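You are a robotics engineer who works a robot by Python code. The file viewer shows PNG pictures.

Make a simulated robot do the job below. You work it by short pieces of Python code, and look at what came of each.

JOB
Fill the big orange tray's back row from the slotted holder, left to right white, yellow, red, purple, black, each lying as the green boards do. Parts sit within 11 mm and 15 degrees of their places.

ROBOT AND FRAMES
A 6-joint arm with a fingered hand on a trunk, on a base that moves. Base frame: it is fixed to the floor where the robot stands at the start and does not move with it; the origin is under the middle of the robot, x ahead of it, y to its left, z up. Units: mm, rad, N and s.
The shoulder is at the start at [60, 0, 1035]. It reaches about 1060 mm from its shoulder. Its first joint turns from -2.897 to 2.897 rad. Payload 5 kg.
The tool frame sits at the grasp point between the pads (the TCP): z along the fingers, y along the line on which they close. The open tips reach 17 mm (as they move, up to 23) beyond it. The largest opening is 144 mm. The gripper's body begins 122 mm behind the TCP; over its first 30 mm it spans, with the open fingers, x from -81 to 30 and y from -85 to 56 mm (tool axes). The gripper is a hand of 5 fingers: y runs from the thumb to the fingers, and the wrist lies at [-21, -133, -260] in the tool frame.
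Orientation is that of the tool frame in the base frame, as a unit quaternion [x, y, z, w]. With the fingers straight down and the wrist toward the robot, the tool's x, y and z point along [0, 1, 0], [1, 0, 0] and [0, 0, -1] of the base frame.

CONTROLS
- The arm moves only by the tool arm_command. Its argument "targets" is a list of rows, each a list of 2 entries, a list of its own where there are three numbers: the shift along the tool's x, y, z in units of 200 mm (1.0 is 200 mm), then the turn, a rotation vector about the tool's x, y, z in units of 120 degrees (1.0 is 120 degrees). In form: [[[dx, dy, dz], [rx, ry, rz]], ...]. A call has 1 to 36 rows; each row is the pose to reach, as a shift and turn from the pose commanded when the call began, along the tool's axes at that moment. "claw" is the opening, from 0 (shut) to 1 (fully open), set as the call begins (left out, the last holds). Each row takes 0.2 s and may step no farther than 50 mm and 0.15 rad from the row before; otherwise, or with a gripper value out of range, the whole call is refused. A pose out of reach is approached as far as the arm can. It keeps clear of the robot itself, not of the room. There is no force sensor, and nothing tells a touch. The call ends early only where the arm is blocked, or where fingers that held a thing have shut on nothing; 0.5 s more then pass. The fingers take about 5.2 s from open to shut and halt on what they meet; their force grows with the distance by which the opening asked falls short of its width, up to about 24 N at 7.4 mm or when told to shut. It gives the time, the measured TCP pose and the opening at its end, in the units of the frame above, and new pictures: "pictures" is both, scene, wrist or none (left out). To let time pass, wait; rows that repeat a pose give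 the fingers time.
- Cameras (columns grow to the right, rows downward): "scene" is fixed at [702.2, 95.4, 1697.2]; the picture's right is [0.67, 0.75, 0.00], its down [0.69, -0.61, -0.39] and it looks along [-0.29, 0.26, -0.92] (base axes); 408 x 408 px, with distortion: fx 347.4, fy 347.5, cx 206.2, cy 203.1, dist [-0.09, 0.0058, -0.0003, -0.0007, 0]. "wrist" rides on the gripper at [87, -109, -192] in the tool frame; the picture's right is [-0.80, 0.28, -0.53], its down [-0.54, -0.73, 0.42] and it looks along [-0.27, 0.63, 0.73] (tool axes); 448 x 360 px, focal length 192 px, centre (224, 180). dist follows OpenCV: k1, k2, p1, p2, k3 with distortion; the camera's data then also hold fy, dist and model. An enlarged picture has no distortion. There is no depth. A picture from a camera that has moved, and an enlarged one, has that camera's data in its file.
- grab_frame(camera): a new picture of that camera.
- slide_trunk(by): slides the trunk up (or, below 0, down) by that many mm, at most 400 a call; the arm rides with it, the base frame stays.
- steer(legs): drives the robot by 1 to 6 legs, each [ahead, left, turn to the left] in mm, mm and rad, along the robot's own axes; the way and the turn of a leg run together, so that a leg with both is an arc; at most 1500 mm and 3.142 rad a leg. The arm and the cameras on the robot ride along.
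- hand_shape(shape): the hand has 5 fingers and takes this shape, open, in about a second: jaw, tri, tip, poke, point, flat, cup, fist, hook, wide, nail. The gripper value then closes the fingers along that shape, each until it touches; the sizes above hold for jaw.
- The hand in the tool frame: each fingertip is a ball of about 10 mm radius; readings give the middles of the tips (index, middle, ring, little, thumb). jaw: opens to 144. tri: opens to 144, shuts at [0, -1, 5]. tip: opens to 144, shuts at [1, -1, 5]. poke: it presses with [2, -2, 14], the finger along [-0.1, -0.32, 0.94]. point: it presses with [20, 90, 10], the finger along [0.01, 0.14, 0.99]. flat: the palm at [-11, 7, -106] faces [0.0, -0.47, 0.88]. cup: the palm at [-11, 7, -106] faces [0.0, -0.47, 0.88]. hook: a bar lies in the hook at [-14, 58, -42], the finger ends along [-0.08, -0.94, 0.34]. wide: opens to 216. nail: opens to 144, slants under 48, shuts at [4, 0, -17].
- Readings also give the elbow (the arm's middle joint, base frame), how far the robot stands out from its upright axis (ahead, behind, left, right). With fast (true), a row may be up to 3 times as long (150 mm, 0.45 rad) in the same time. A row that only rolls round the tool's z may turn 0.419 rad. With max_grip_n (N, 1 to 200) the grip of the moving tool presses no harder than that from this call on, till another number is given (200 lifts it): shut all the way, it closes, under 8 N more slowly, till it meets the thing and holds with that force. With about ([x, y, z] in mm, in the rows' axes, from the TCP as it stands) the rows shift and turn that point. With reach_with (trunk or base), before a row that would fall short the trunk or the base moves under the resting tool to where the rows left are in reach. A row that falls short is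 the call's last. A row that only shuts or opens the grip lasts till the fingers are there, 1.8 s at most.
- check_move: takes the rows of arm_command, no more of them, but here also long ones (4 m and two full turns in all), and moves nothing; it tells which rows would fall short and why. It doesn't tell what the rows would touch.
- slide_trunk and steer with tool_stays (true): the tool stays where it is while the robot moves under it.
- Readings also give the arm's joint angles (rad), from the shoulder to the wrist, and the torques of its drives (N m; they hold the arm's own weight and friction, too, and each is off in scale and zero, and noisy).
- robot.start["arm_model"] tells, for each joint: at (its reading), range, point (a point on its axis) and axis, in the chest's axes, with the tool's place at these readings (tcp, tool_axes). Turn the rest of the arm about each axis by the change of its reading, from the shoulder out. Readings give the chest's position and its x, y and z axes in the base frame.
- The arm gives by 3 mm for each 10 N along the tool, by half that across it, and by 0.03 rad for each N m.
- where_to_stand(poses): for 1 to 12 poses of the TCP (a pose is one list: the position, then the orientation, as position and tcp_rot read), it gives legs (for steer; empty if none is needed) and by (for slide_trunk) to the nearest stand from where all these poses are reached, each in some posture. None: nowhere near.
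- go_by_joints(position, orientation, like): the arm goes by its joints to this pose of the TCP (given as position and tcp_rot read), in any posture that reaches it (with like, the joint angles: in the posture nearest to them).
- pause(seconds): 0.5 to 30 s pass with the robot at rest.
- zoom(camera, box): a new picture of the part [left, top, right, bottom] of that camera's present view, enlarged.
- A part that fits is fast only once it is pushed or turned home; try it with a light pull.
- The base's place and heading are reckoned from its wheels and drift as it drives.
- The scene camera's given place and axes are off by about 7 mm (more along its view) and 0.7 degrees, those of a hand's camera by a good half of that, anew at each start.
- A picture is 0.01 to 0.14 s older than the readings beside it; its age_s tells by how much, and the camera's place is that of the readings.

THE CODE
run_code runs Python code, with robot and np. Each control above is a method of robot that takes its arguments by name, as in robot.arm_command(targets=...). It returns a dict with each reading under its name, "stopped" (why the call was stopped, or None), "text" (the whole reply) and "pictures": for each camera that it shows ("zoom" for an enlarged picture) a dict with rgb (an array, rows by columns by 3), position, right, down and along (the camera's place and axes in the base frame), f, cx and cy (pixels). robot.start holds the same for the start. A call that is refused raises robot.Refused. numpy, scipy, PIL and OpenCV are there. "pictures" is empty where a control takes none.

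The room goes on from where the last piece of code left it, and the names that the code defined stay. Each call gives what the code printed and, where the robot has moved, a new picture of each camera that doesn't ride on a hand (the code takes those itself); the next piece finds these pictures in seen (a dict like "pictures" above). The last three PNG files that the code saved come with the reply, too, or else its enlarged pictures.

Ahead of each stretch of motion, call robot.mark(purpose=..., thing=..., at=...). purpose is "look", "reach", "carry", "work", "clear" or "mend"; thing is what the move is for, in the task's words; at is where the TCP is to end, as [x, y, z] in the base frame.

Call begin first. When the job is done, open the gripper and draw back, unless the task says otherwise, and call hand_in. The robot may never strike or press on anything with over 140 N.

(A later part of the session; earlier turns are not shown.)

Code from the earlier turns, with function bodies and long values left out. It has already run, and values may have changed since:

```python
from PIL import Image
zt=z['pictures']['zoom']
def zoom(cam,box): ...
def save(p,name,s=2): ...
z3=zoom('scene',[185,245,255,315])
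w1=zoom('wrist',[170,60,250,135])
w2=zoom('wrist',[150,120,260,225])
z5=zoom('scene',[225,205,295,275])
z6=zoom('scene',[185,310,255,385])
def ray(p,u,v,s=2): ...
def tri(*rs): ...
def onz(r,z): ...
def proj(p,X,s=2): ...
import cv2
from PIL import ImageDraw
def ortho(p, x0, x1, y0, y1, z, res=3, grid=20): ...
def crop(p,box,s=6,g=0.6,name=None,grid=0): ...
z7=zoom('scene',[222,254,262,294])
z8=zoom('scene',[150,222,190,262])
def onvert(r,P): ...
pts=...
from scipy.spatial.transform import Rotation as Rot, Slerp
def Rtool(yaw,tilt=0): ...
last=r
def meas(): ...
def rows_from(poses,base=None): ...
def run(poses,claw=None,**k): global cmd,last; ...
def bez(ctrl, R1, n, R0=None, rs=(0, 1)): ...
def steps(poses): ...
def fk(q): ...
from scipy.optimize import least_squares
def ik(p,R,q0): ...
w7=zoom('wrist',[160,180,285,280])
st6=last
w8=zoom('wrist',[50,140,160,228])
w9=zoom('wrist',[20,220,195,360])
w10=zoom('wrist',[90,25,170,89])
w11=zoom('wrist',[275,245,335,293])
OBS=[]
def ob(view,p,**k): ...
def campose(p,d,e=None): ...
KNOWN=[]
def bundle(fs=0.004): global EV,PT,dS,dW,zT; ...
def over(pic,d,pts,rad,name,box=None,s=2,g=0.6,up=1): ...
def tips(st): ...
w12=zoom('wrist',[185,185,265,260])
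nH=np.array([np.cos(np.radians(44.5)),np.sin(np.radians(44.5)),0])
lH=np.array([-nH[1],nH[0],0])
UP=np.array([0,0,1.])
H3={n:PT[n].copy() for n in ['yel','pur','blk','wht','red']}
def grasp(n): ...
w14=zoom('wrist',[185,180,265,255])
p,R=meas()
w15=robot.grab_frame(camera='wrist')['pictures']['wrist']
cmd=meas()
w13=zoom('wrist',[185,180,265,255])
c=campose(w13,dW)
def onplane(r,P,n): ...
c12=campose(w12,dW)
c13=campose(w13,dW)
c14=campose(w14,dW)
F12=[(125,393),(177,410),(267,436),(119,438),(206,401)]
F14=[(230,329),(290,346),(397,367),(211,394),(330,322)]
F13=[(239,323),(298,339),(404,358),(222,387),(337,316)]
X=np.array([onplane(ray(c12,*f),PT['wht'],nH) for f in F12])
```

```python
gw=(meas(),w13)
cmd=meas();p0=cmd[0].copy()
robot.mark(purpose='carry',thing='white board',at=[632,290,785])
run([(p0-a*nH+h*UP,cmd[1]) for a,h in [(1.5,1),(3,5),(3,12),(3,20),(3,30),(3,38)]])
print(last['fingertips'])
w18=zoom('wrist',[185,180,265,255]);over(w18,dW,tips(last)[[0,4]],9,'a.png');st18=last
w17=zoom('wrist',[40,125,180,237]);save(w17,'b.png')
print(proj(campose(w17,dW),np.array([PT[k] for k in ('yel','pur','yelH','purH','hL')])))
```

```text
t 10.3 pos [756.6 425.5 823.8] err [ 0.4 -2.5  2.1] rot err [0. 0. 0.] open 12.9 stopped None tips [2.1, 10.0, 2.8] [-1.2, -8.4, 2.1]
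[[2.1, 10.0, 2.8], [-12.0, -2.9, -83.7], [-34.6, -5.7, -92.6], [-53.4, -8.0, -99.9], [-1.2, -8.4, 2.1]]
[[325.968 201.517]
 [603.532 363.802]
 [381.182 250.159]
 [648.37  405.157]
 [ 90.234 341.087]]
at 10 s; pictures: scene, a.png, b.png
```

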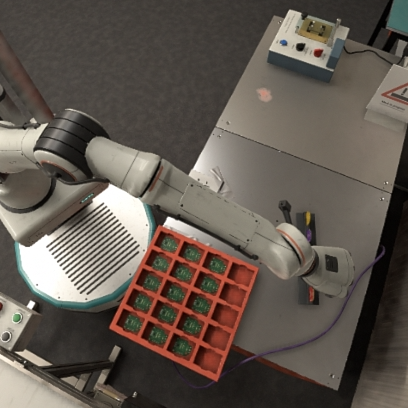

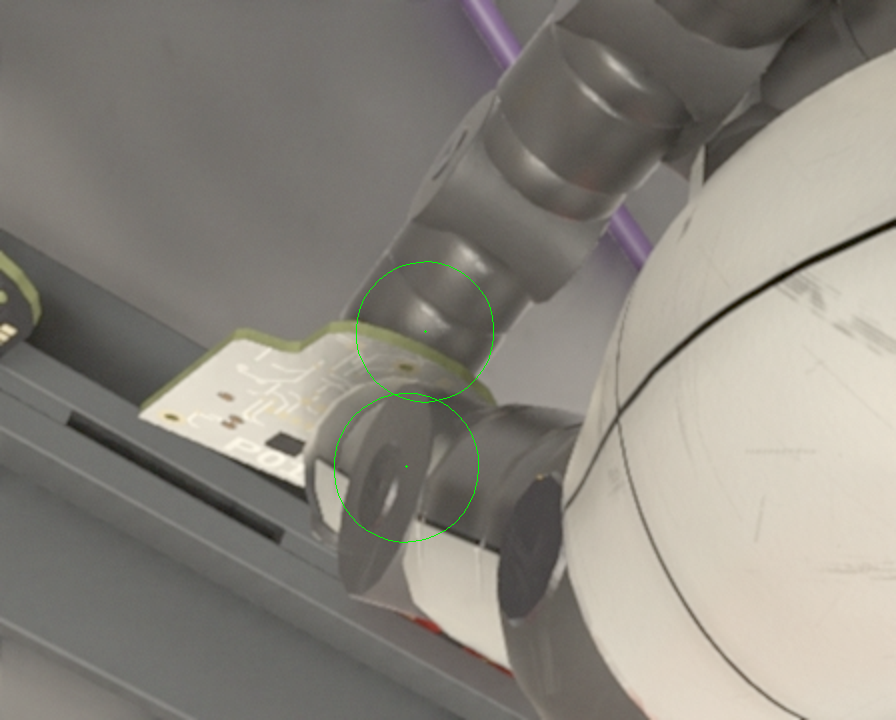

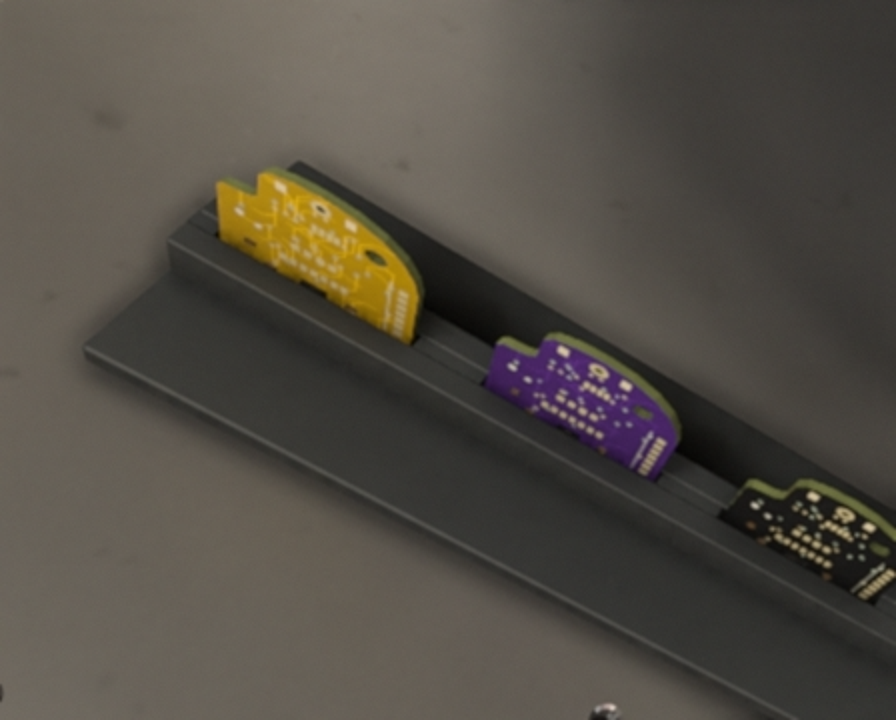

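```python
def zoom_at(cam,X,half):
    g=robot.grab_frame(camera=cam)['pictures'][cam]
    c=campose(g,dW if cam=='wrist' else dS);u,v=proj(c,X,1)[0]
    if cam=='scene':
        x,y=(u-c['cx'])/c['f'],(v-c['cy'])/c['f'];r2=x*x+y*y;k=1-0.09*r2+0.0058*r2*r2;u,v=c['cx']+x*k*c['f'],c['cy']+y*k*c['f']
    H,W_=g['rgb'].shape[:2];hv=half*H/W_
    u=np.clip(u,half,W_-half);v=np.clip(v,hv,H-hv)
    return zoom(cam,[int(round(t)) for t in (u-half,v-hv,u+half,v+hv)])
def patch(c,X,a,b,half,res):
    t=np.arange(-half,half+1e-6,1/res);A,B=np.meshgrid(t,t)
    uv=proj(c,X+A.reshape(-1,1)*a+B.reshape(-1,1)*b,1).reshape(A.shape+(2,)).astype(np.float32)
    return cv2.remap(c['rgb'],uv[...,0],uv[...,1],cv2.INTER_CUBIC)
def match(ref,cur,X,a,b,half=6,srch=7,res=6):
    T=patch(ref,X,a,b,half,res).astype(np.float32).mean(2);I=patch(cur,X,a,b,half+srch,res).astype(np.float32).mean(2)
    m=cv2.matchTemplate(I,T,cv2.TM_CCOEFF_NORMED);j,i=np.unravel_index(m.argmax(),m.shape)
    return proj(cur,X+(i/res-srch)*a+(j/res-srch)*b)[0],float(m.max())
EX,EY=np.eye(3)[:2]
w19=zoom('wrist',[20,220,195,360]);w20=zoom_at('wrist',PT['tG'],40);w21=zoom_at('wrist',PT['tI'],30)
w22=zoom('wrist',[190,202,240,242])
im=Image.new('RGB',(1792,720));im.paste(Image.fromarray(w20['rgb']).resize((896,720),Image.BICUBIC),(0,0));im.paste(Image.fromarray(w21['rgb']).resize((896,720),Image.BICUBIC),(896,0));im.save('b.png')
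save(w19,'a.png');crop(w22,[0,0,448,360],2,0.8,'c.png')
for ref,cur,ns in [(w9,w19,['tA','tB','tC']),(w10,w20,['tK','tL']),(w11,w21,['tI','tJ'])]:
    for n in ns: print(n,match(campose(ref,dW,EV['W1']),campose(cur,dW),PT[n],EX,EY))
for n in ['yel','pur']: print(n,match(campose(w8,dW,EV['W1']),campose(w17,dW),PT[n],lH,UP))
for z in (w17,w18,w19,w22): print(z['position'],z['right'],z['along'])
```

```text
tA (array([587.28 ,  91.514]), 0.8865572810173035)
tB (array([81.845, 73.195]), 0.9270042181015015)
tC (array([521.526, 561.267]), 0.9286954998970032)
tK (array([531.934, 465.989]), 0.9848989844322205)
tL (array([306.065, 200.198]), 0.9911033511161804)
tI (array([438.035, 370.812]), 0.9639942049980164)
tJ (array([498.877, 600.616]), 0.9773828387260437)
yel (array([320.989, 209.731]), 0.9887641072273254)
pur (array([598.207, 371.159]), 0.981230616569519)
[ 617.7  411.5 1014.7] [ 0.763 -0.368  0.532] [ 0.632  0.249 -0.734]
[ 617.7  411.5 1014.7] [ 0.763 -0.368  0.532] [ 0.632  0.249 -0.734]
[ 617.7  411.5 1014.7] [ 0.763 -0.368  0.532] [ 0.632  0.249 -0.734]
[ 617.7  411.5 1014.7] [ 0.763 -0.368  0.532] [ 0.632  0.249 -0.734]
at 10 s; pictures: b.png, a.png, c.png
```

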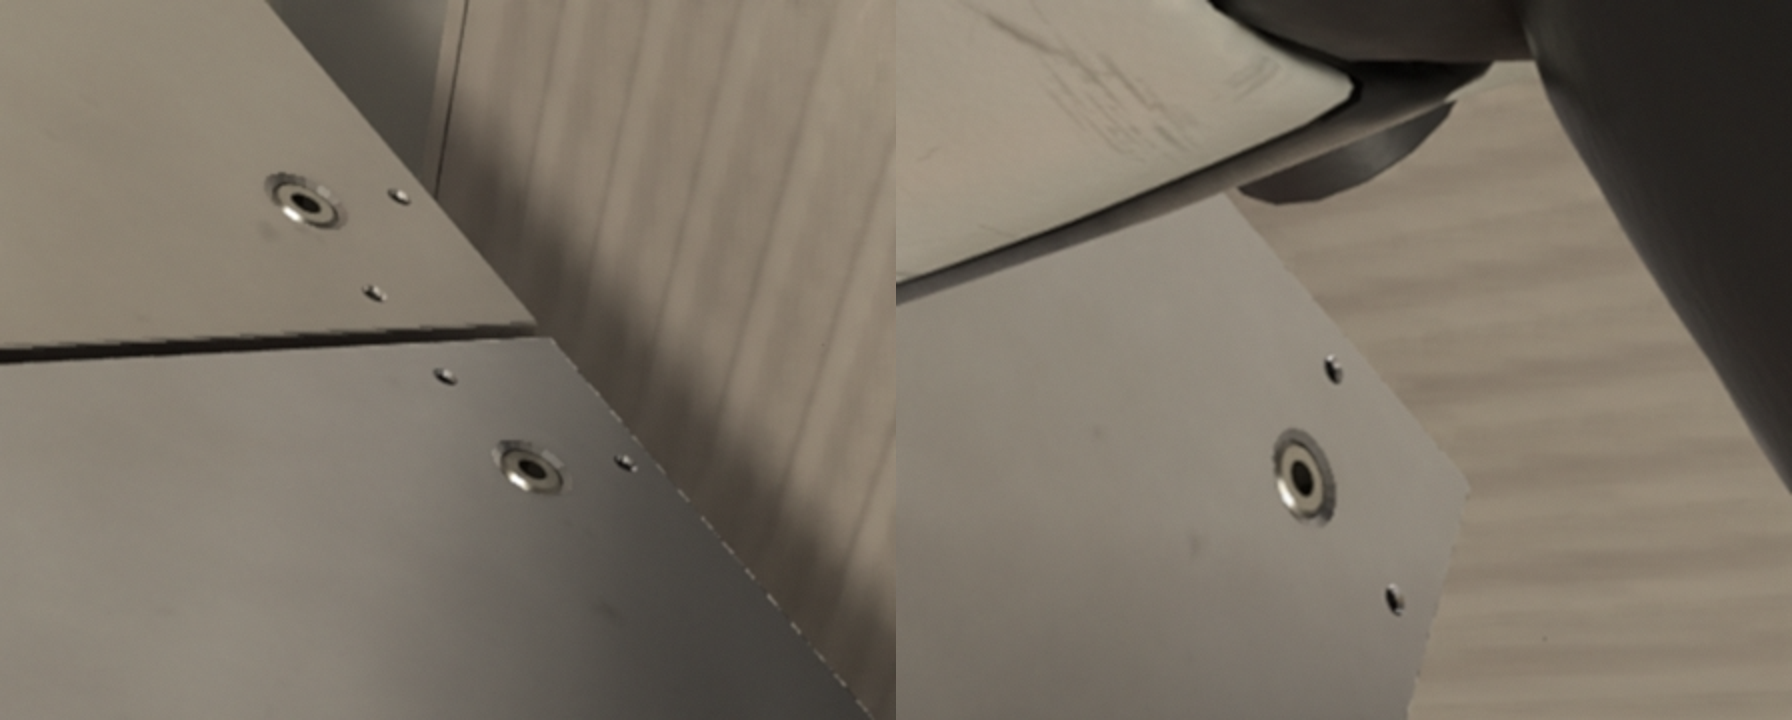

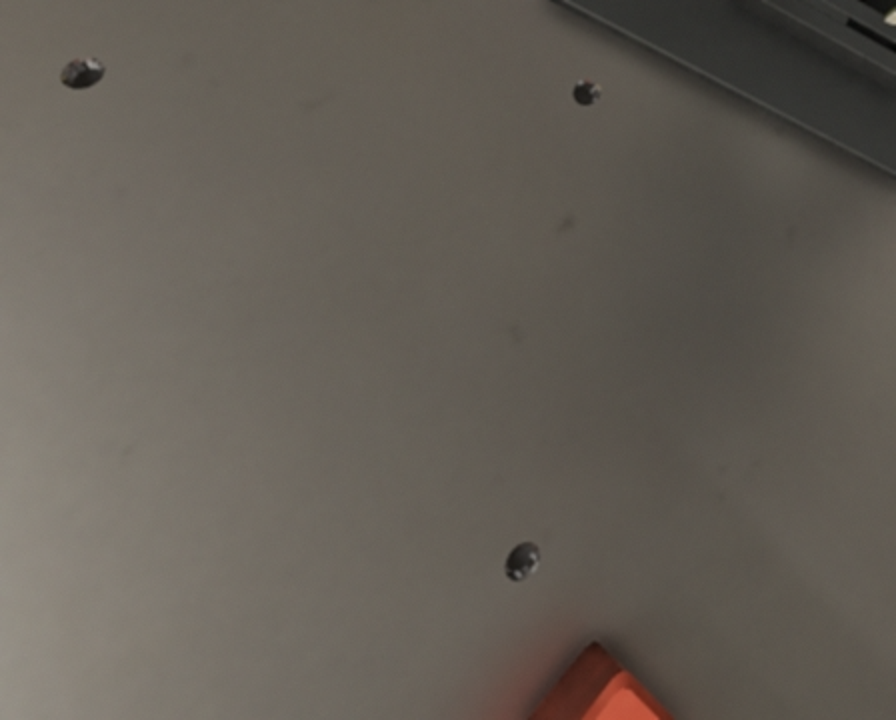

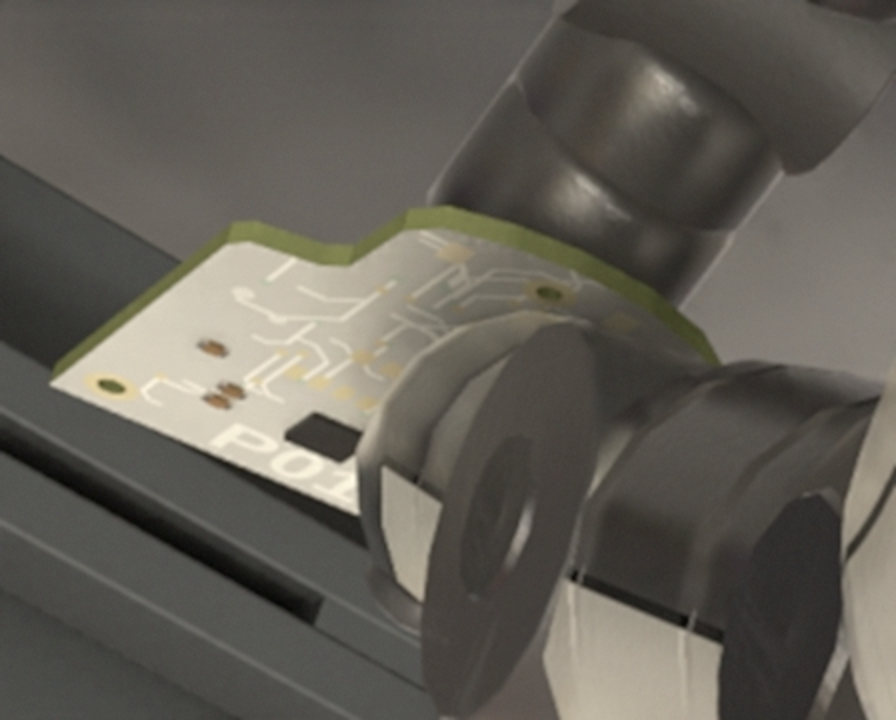

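```python
R6=Rot.from_quat(st6['tcp_rot'])
CT=dict(position=np.array([87.2,-109.1,-192.1]),right=R6.inv().apply(w7['right']),down=R6.inv().apply(w7['down']),along=R6.inv().apply(w7['along']))
def intool(p): return campose(dict(p,**CT),dW)
def atpose(p,P,R):
    c=intool(p);return dict(c,position=P+R.apply(c['position']),**{k:R.apply(c[k]) for k in('right','down','along')})
REF={}
for ref,ns in [(w9,['tA','tB','tC']),(w10,['tK','tL']),(w11,['tI','tJ'])]:
    for n in ns: REF[n]=(campose(ref,dW,EV['W1']),EX,EY)
REF['tD']=(campose(z5,dS),EX,EY)
for n in ['yel','pur']: REF[n]=(campose(w8,dW,EV['W1']),lH,UP)
REF['blk']=(campose(w7,dW,EV['W1']),lH,UP)
def locate(skip=(),verbose=True):
    p,R=meas();g=atpose(robot.grab_frame(camera='wrist')['pictures']['wrist'],p,R);M=[]
    for n,(ref,a,b) in REF.items():
        if n in skip: continue
        u,v=proj(g,PT[n],1)[0]
        if not(8<u<440 and 8<v<352) or (PT[n]-g['position'])@g['along']<50: continue
        u=np.clip(u,40,408);v=np.clip(v,32,328)
        z=zoom('wrist',[int(u)-40,int(v)-32,int(u)+40,int(v)+32])
        uv,sc=match(ref,atpose(z,p,R),PT[n],a,b)
        if sc>0.72:M.append((n,z,uv,sc))
    def f(x):
        P_,R_=p+x[:3],Rot.from_rotvec(x[3:])*R
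        return np.concatenate([x[:3]/1.5,x[3:]/0.002]+[(proj(atpose(z,P_,R_),PT[n])[0]-uv)/1.5 for n,z,uv,sc in M])
    s=least_squares(f,np.zeros(6),x_scale='jac',loss='soft_l1',f_scale=2);x=s.x
    if verbose: print('locate',[(m[0],round(m[3],2)) for m in M],'res',s.fun[6:].round(1),'\n  true',(p+x[:3]).round(1),'-meas',x[:3].round(1),np.degrees(x[3:]).round(2),'-cmd',(p+x[:3]-cmd[0]).round(1))
    return p+x[:3],Rot.from_rotvec(x[3:])*R
L=locate()
# board model from green A01
c8=campose(z8,dS);zb=750
pts.update(padL=(551,470),padR=(515,553),comp=(402,360),dot1=(466,374),dot2=(445,392))
W={k:onz(ray(c8,*v),zb) for k,v in pts.items()}
ex=W['h2']-W['h1'];ex/=np.linalg.norm(ex);ey=np.cross([0,0,1],ex);o=(W['bl']+W['br'])/2
BM={k:np.array([(W[k]-o)@ex,(W[k]-o)@ey,0]) for k in W};print({k:v[:2].round(1) for k,v in BM.items()})
BM['bl']=np.array([-18.9,0,0]);BM['br']=np.array([18.9,0,0]);BM['notch_o']=np.array([-19,30.9,0]);BM['tl']=np.array([-11,42.3,0])
RB0=Rot.from_matrix(np.array([[-1,0,0],[0,0,-1],[0,-1,0.]]).T)  # board axes in tool
def boardfit(z,feat,edge=()):
    c=intool(z)
    def pose(x): 
        R=Rot.from_rotvec(x[3:])*RB0;return x[:3]-R.apply([0,37,0]),R
    def f(x):
        t,R=pose(x);res=[(proj(c,t+R.apply(BM[k]))[0]-uv)/(1.5 if k[0] in 'hpdH' else 3) for k,uv in feat.items()]
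        a,b=proj(c,t+R.apply([BM['bl'],BM['br']]));d=(b-a)/np.linalg.norm(b-a)
        res.append(np.array([(d[0]*(e[1]-a[1])-d[1]*(e[0]-a[0]))/1.5 for e in edge]))
        res.append(x[3:]/0.3);res.append((x[:3]-[3,0,3])/[3,2.5,3])
        return np.concatenate(res)
    s=least_squares(f,np.array([3,0,3,0,0,0.]),x_scale='jac');t,R=pose(s.x)
    print('board: pinch pt',s.x[:3].round(1),'rot',np.degrees(s.x[3:]).round(1),'bottom mid',t.round(1),'res',s.fun.round(1))
    return t,R
B=boardfit(w22,dict(bl=(51,383),h1=(112,386),h3=(549,293),notch_o=(229,240),tl=(411,228),padL=(454,252),padR=(621,324)),[(355,516)])
# pockets
cz=campose(zt,dS)
ortho(campose(z7,dS),570,690,240,350,766.8,7,10).save('a.png')
ortho(campose(z6,dS),640,800,20,200,766.8,5,10).save('b.png')
ortho(campose(z3,dS),560,720,140,340,766.8,5,10).save('c.png')
```

```text
locate [('tB', 0.89), ('tK', 0.98), ('tL', 0.99), ('tI', 0.98), ('tJ', 0.95), ('yel', 0.98), ('pur', 0.97), ('blk', 0.95)] res [-0.1 -1.2 -0.2 -0.1 -0.4 -0.  -0.  -0.3  0.3  0.4  0.   0.7  0.4  0.4 -0.2  0.1] 
  true [756.6 426.6 823.3] -meas [ 0.   1.1 -0.5] [ 0.   -0.03 -0.  ] -cmd [ 0.5 -1.4  1.6]
{'bl': array([-18.7,  -0.2]), 'br': array([18.7,  0.2]), 'notch_o': array([-19. ,  31.5]), 'notch_i': array([-12.1,  33.9]), 'tl': array([-11. ,  42.8]), 't1': array([-6.2, 46.1]), 't2': array([ 1.9, 47.3]), 't3': array([ 9. , 45.3]), 't4': array([14.9, 40.5]), 't5': array([18.3, 34.5]), 't6': array([19.1, 29.5]), 'h1': array([-15.5,   3.3]), 'h2': array([15.4,  3.3]), 'h3': array([-0.2, 42.5]), 'H': array([10.3, 36.5]), 'chip': array([-0.7, 10.3]), 'padL': array([-7.5, 42. ]), 'padR': array([ 5.2, 42.7]), 'comp': array([-13.3,  15.9]), 'dot1': array([-15.1,  25. ]), 'dot2': array([-11.6,  23.5])}
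board: pinch pt [4.1 1.1 1.2] rot [ 2.2 -2.3 -5.2] bottom mid [ 2.6 -0.3 38.1] res [ 0.4 -0.2 -0.3  0.3  1.1  0.1  0.5 -0.3 -0.2  0.3 -0.4 -0.3 -0.8  0.2  0.2  0.1 -0.1 -0.3  0.4  0.4 -0.6]
at 10 s; pictures: a.png, b.png, c.png
```

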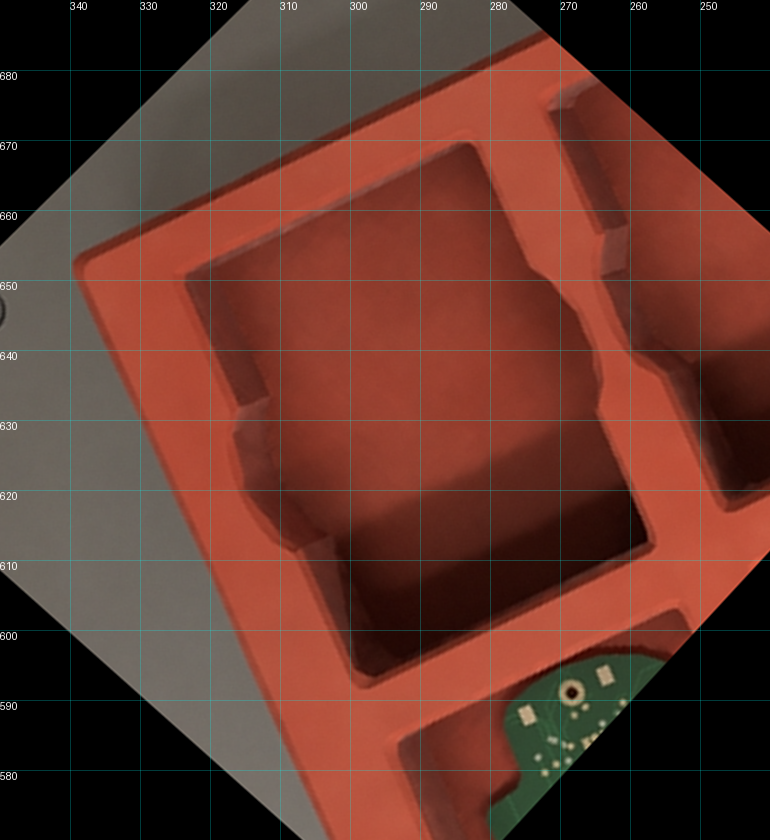

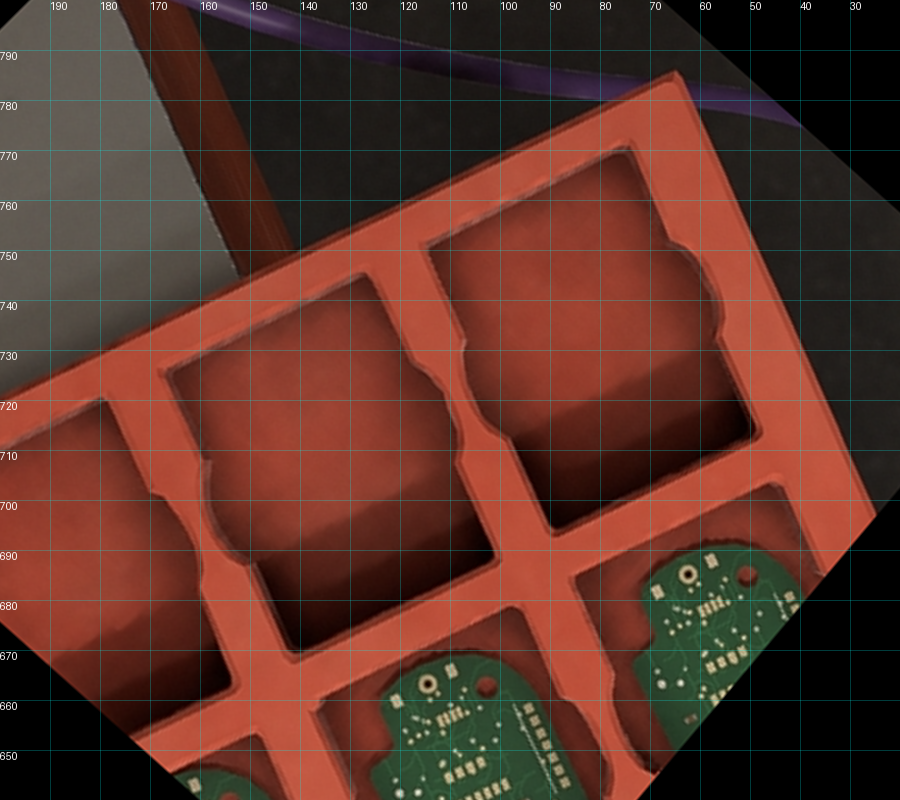

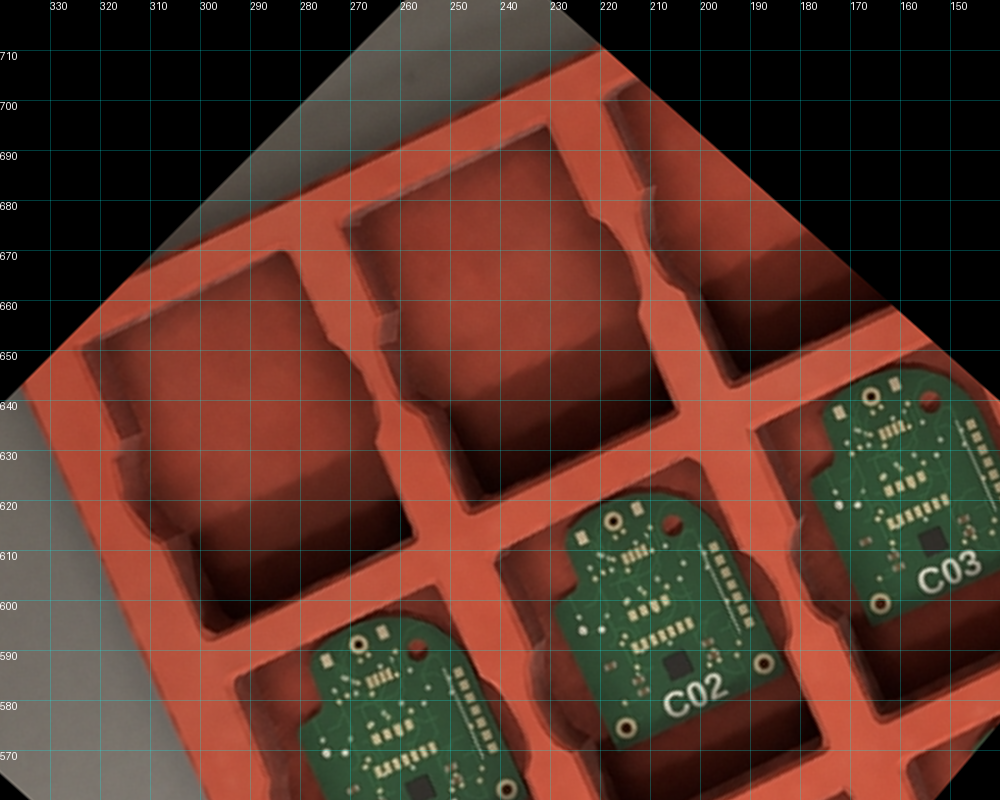

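```python
PK=[np.array([631.1,290.4,748.])+i*np.array([100.8,-208.8,0])/4 for i in range(5)]
yawT=np.radians(24.5);eT=np.array([np.cos(yawT),np.sin(yawT),0]);lT=np.array([-eT[1],eT[0],0])
def place_pose(i,B,th=25,h=0.5,al=-20.5):
    t=np.radians(th);yb=np.sin(t)*eT+np.cos(t)*UP;zb=-np.cos(t)*eT+np.sin(t)*UP
    Rw=Rot.from_matrix(np.stack([-lT,yb,zb],1));R=Rw*B[1].inv()
    o=PK[i]+al*eT+h*UP+2.6*zb
    return o-R.apply(B[0]),R
cmd=L
Hv=place_pose(0,B,h=30);E=place_pose(0,B);print(Hv[0],E[0])
robot.mark(purpose='carry',thing='white board',at=E[0].round().tolist())
P=bez([cmd[0]+25*UP-25*nH,Hv[0]+45*UP,Hv[0]],Hv[1],11);print(steps(P))
run(P)
L=locate(skip=('yel','pur','blk'))
w23=zoom('wrist',[190,202,240,242]);crop(w23,[0,0,448,360],2,0.8,'a.png')
w24=zoom('wrist',[150,165,270,261]);crop(w24,[0,0,448,360],2,0.7,'b.png')
save(robot.grab_frame(camera='wrist')['pictures']['wrist'],'c.png')
```

```text
[625.375 283.352 814.149] [625.375 283.352 784.649]
(np.float64(28.591659085830116), 0.0812484877431717)
t 12.9 pos [626.9 282.6 815.2] err [ 1.5 -0.8  1.1] rot err [-0.15 -0.08 -0.16] open 11.6 stopped None tips [3.6, 10.1, 2.9] [-1.2, -8.4, 2.1]
locate [('tI', 0.96), ('tJ', 0.9), ('tD', 0.87)] res [ 0.  -0.2 -0.2  0.2  0.1 -0.2] 
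  true [629.2 284.8 814.7] -meas [ 2.3  2.2 -0.5] [ 0.02 -0.   -0.  ] -cmd [3.8 1.4 0.6]
at 13 s; pictures: scene, a.png, b.png, c.png
```

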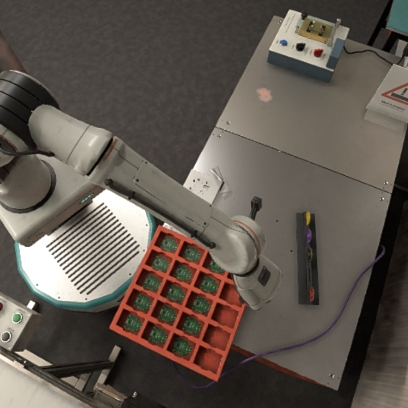

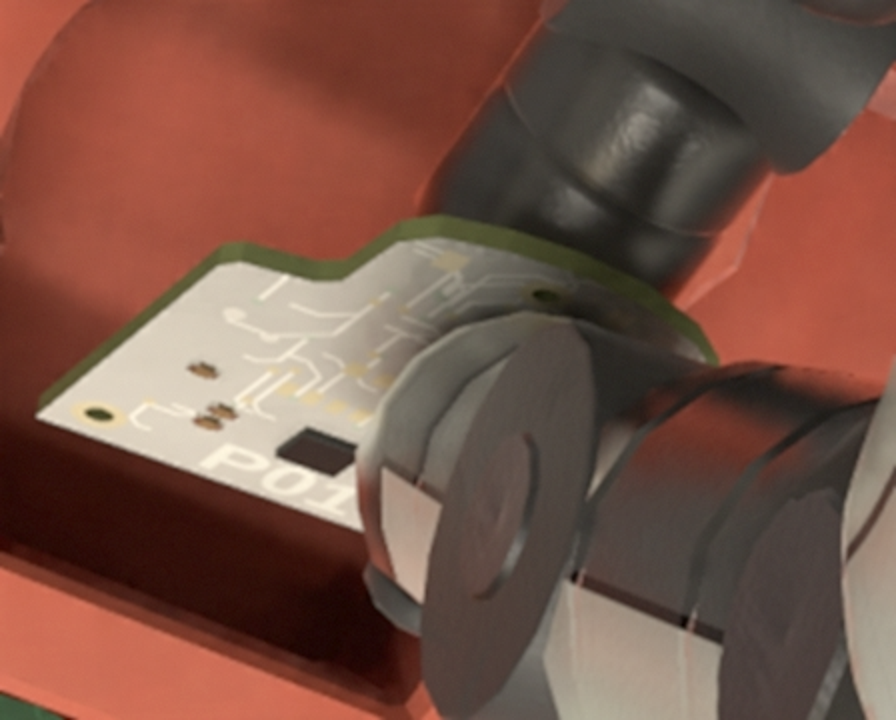

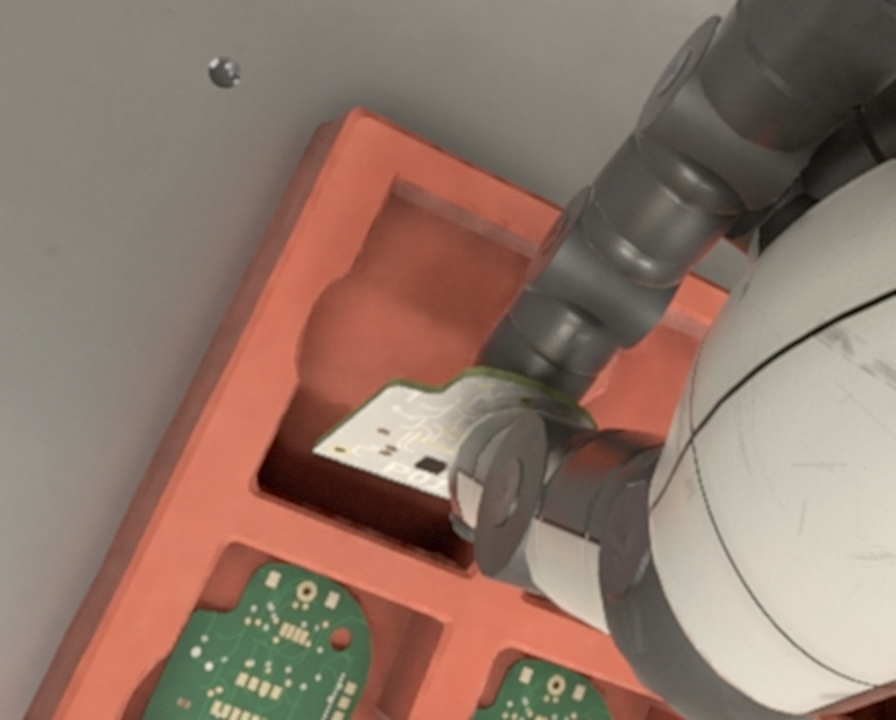

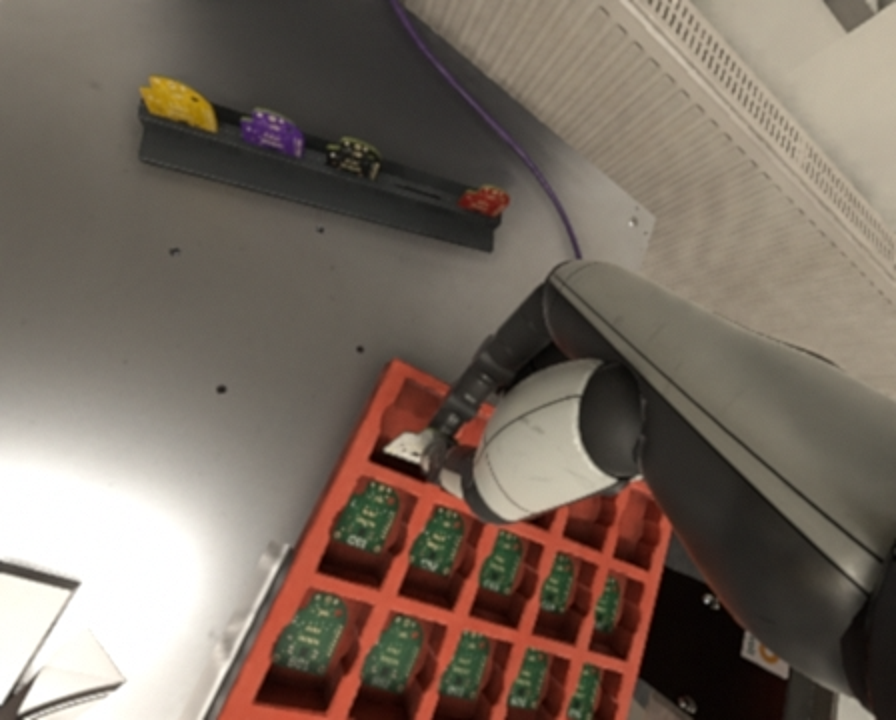

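```python
w25=zoom('wrist',[150,230,245,306]);crop(w25,[0,0,448,360],2,0.6,'a.png')
w26=zoom('wrist',[225,235,345,331]);crop(w26,[0,0,448,360],2,0.6,'b.png')
w27=zoom('wrist',[120,275,225,360]);crop(w27,[0,0,448,360],2,0.6,'c.png')
st23=last
```

```text
at 13 s; pictures: a.png, b.png, c.png
```

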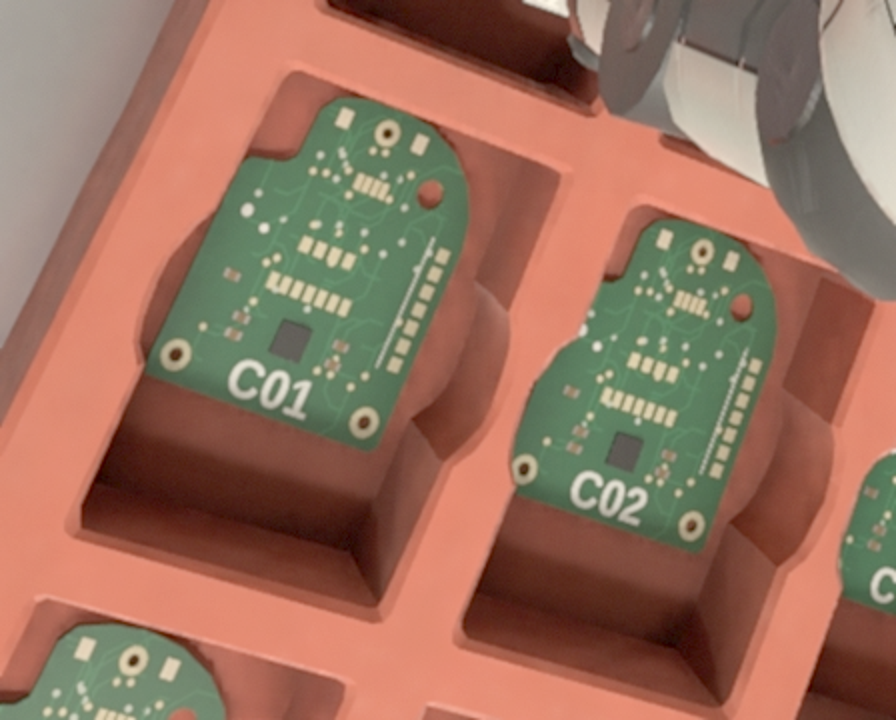

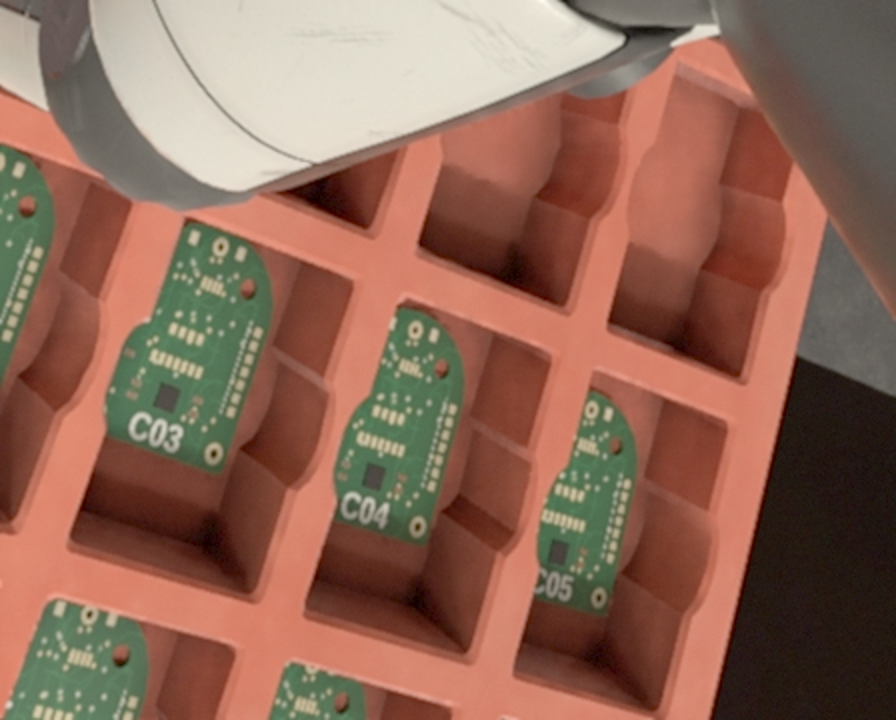

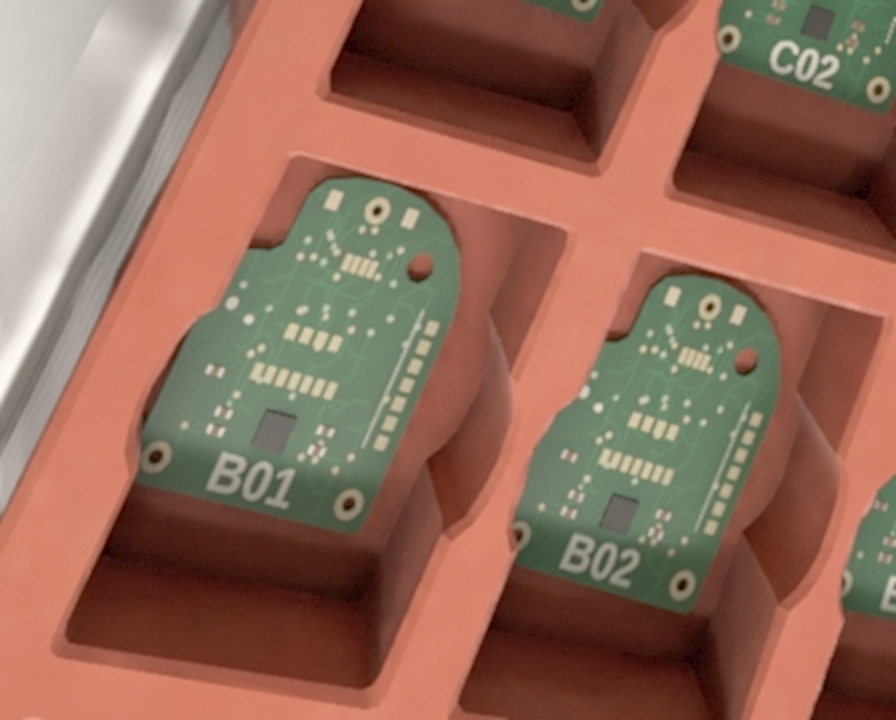

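```python
ob('S',z3,c1a=(333,151),c1b=(281,267),c1c=(457,274),c2a=(240,373),c2b=(189,495),c2c=(368,500),c3b=(91,730),c3c=(273,739))
ob('S',z6,c4b=(22,201),c4c=(190,202),c5c=(88,428))
ob('W2',w25,c1a=(175,355),c1b=(364,423),c1c=(387,133),c2a=(524,469),c2b=(691,525),c2c=(702,252))
ob('W2',w26,c3b=(213,454),c3c=(221,247),c4b=(418,527),c4c=(415,330),c5c=(592,410))
ob('W2',w24,tC=(224,72),trayC=(358,111),p1fl=(395,173))
w28=zoom_at('wrist',PT['tI'],40);w29=zoom('wrist',[60,20,200,132]);w30=zoom('wrist',[70,100,200,204])
for n in ('tI','tJ'):
    uv,sc=match(REF[n][0],atpose(w28,*L),PT[n],EX,EY);ob('W2',w28,**{n:tuple(uv)})
for n in ('yel','pur','blk'):
    uv,sc=match(REF[n][0],atpose(w29,*L),PT[n],lH,UP);print(n,uv,sc)
save(w29,'a.png');save(w30,'b.png')
```

```text
yel [165.8   147.256] 0.980949342250824
pur [487.319 253.147] 0.9854174256324768
blk [759.604 343.774] 0.9784024357795715
at 13 s; pictures: a.png, b.png
```

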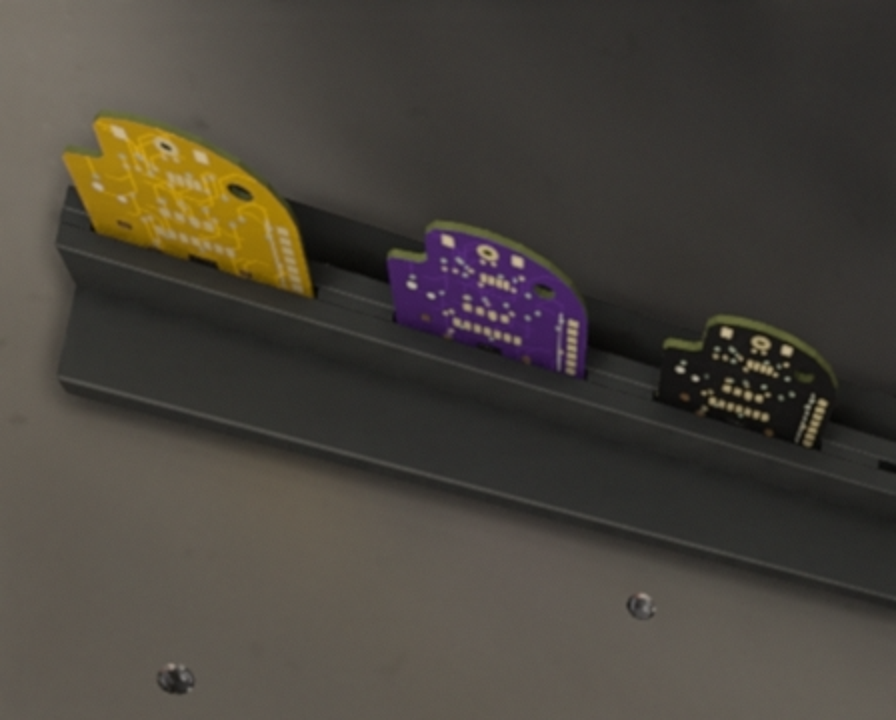

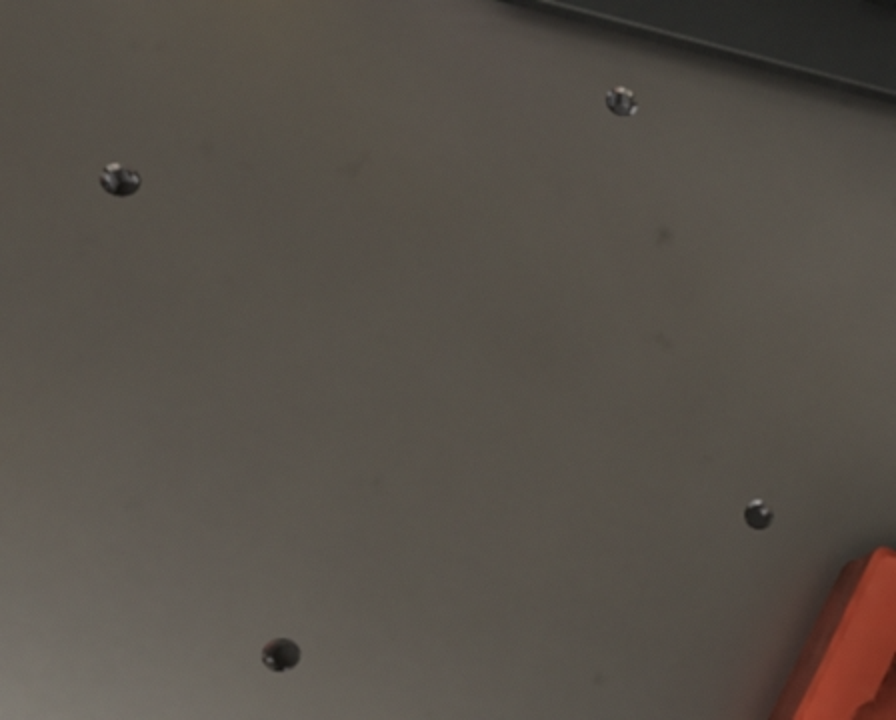

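```python
ob('W2',w29,yel=(165.8,147.3),pur=(487.3,253.1),blk=(760,343.8))
ob('W2',w30,tA=(621.5,101),tB=(120,179),tC=(758.5,514),tD=(281,654))
ob('W3',w19,tA=(586.5,92),tB=(82.5,73),tC=(522.5,561));ob('W3',w20,tK=(532,466),tL=(306,200));ob('W3',w21,tI=(438,370),tJ=(499,600));ob('W3',w17,yel=(321,209.7),pur=(598.2,371.2),blk=(845,515))
f0=np.array(robot.start['fingertips']);f1=np.array(st6['fingertips'])
KNOWN[:]=[('W1',dict(w12,**CT),f1[0],(391,190),7),('W1',dict(w12,**CT),f1[4],(330,549),10),('W0',dict(w2,**CT),f0[0],(625.7,367.3),5),('W0',dict(w2,**CT),f0[1],(710,426.7),5),('W0',dict(w2,**CT),f0[2],(805,468.3),5)]
def bundle(fs=0.003):
    global dS,dW,PT,EV,zT
    names=sorted({o[2] for o in OBS});views=sorted({o[0] for o in OBS}-{'S'})
    names=[n for n in names if len({o[0] for o in OBS if o[2]==n})>1]
    X0=np.array([tri(*[ray(o[1],*o[3]) for o in OBS if o[2]==n])[0] for n in names])
    nv=len(views)
    def un(x): return x[:7],x[7:14],x[14],dict(zip(views,x[15:15+6*nv].reshape(-1,6))),dict(zip(names,x[15+6*nv:].reshape(-1,3)))
    def f(x,show=False):
        a,b,zt_,E,X=un(x);res=[a/np.r_[[5,5,8],[.008]*3,fs],b/np.r_[[2.5]*3,[.005]*3,fs]]
        for v in views: res.append(E[v]/np.r_[[1.1]*3,[.0015]*3])
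        cc={}
        for v,p,n,uv in OBS:
            if n not in X: continue
            if id(p) not in cc: cc[id(p)]=campose(p,a) if v=='S' else campose(p,b,E[v])
            e=proj(cc[id(p)],X[n])[0]-uv;res.append(e/(4 if n in('trayC','hL','hR','rL','hLb','p1fr','p1fl') else 1.2))
            if show and np.abs(e).max()>2: print(v,n,e)
        for v,p,P_,uv,sg in KNOWN:
            c=campose(p,a) if v=='S' else campose(p,b)
            e=proj(c,P_)[0]-uv;res.append(e/sg)
            if show: print('known',e)
        res.append(np.array([(X[n][2]-zt_)/.3 for n in names if n[0]=='t' and len(n)==2]))
        return np.concatenate(res)
    x0=np.r_[np.zeros(14),737,np.zeros(6*nv),X0.ravel()]
    s=least_squares(f,x0,x_scale='jac',max_nfev=15);f(s.x,True)
    sd=np.sqrt(np.diag(np.linalg.inv(s.jac.T@s.jac)))
    dS,dW,zT,EV,PT=un(s.x);SD=un(sd)
    print('cost',s.cost,'dS',dS,'dW',dW,'+-',SD[1],'zT',zT,SD[2]);print(EV)
    for n in names:
        if n[0] not in 'tfh' or n=='trayC': print(n,PT[n].round(1))
bundle()
def viewpose(pic,v):
    c=campose(pic,dW,EV[v]);t=intool(pic)
    M=lambda c:np.stack([c['right'],c['down'],c['along']],1)
    R=Rot.from_matrix(M(c)@M(t).T);return c['position']-R.apply(t['position']),R
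L=viewpose(w24,'W2');print('L',L[0],L[0]-cmd[0],viewpose(w19,'W3')[0],viewpose(w9,'W1')[0])
B=boardfit(w23,dict(bl=(36,415),h1=(99,414),h3=(546,297),notch_o=(218,263),tl=(402,239),padL=(448,261)),[(360,533)])
B_=boardfit(w22,dict(bl=(51,383),h1=(112,386),h3=(549,293),notch_o=(229,240),tl=(411,228),padL=(454,252),padR=(621,324)),[(355,516)])
def tray_ortho(c,i,z,res=8,half=45):
    im=patch(c,np.r_[PK[i][:2],z],-lT,-eT,half,res);im=((im/255.)**0.7*255).astype(np.uint8)
    im=Image.fromarray(im);d=ImageDraw.Draw(im,'RGBA')
    for k in range(-40,41,10):
        q=(half+k)*res;d.line([(q,0),(q,im.height)],fill=(0,255,255,70));d.line([(0,q),(im.width,q)],fill=(0,255,255,70));d.text((q+2,0),str(-k));d.text((0,q+2),str(-k))
    return im
ztop=PT['p1fr'][2]
tray_ortho(campose(z7,dS),0,ztop).save('a.png');tray_ortho(atpose(w24,*L),0,ztop).save('b.png');tray_ortho(campose(z6,dS),4,ztop).save('c.png')
```

```text
S hR [ 3.492 -1.014]
S trayC [1.029 2.501]
W0 hL [-1.705 -3.118]
W0 hR [0.69  2.441]
W0 p1fl [-3.172 -2.772]
W1 trayC [-4.095  1.238]
W1 hR [-0.466  2.34 ]
W2 p1fl [2.593 4.868]
known [-2.239 -0.058]
known [1.856 7.404]
known [-1.803  0.515]
known [ 2.979 -0.465]
known [ 0.474 -4.326]
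cost 24.245793562226876 dS [ 4.954 -2.283 -3.301 -0.001 -0.     0.001 -0.001] dW [ 0.799 -1.932 -3.391  0.     0.     0.003 -0.   ] +- [0.616 0.674 1.524 0.002 0.001 0.002 0.001] zT 738.6231855702636 1.6763752399866942
{'W0': array([-0.273, -0.152, -0.492,  0.001,  0.001, -0.001]), 'W1': array([-0.73 , -0.504, -0.217, -0.001,  0.001,  0.001]), 'W2': array([ 1.147,  0.373, -0.221,  0.   , -0.001, -0.001]), 'W3': array([-0.246,  0.052,  0.829,  0.001, -0.001,  0.   ])}
blk [717.9 470.5 787. ]
blkH [726.  463.1 779.9]
c1a [544.5 269.9 750.6]
c1b [557.2 241.6 750.5]
c1c [586.7 271.9 750.7]
c2a [569.7 217.3 750.6]
c2b [582.8 189.4 750.4]
c2c [611.7 219.9 750.4]
c3b [607.5 137.4 750.3]
c3c [637.1 167.3 750.3]
c4b [631.6  83.9 750.2]
c4c [660.  115.1 750.1]
c5c [682.3  62.2 750.5]
p1fl [648.1 324.4 768.4]
p1fr [668.  283.2 768.7]
pur [680.2 508.9 787. ]
purH [687.6 501.1 781.8]
rL [621.3 562.3 753. ]
red [793.4 393.3 787.8]
trayC [650.3 339.3 768.3]
wht [755.6 431.8 787.7]
whtH [763.2 424.5 781.3]
yel [642.5 547.6 786.6]
yelH [649.8 539.9 781.2]
L [627.057 283.948 813.895] [ 1.682  0.597 -0.254] [755.845 425.973 823.046] [753.285 432.129 832.428]
board: pinch pt [ 5.   0.2 -0. ] rot [ 3.9 -2.1 -8.5] bottom mid [ 3.5 -2.2 36.9] res [ 0.6 -0.4 -0.4  0.3 -0.2 -0.2  0.8 -0.5  0.6  0.7 -0.4  0.1  0.   0.2 -0.1 -0.5  0.7  0.1 -1. ]
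board: pinch pt [4.8 0.8 0. ] rot [ 2.2 -2.2 -5.1] bottom mid [ 3.3 -0.5 37. ] res [ 0.4 -0.2 -0.3  0.3  1.   0.1  0.6 -0.2 -0.1  0.3 -0.3 -0.3 -0.9  0.1  0.2  0.1 -0.1 -0.3  0.6  0.3 -1. ]
at 13 s; pictures: a.png, b.png, c.png
```

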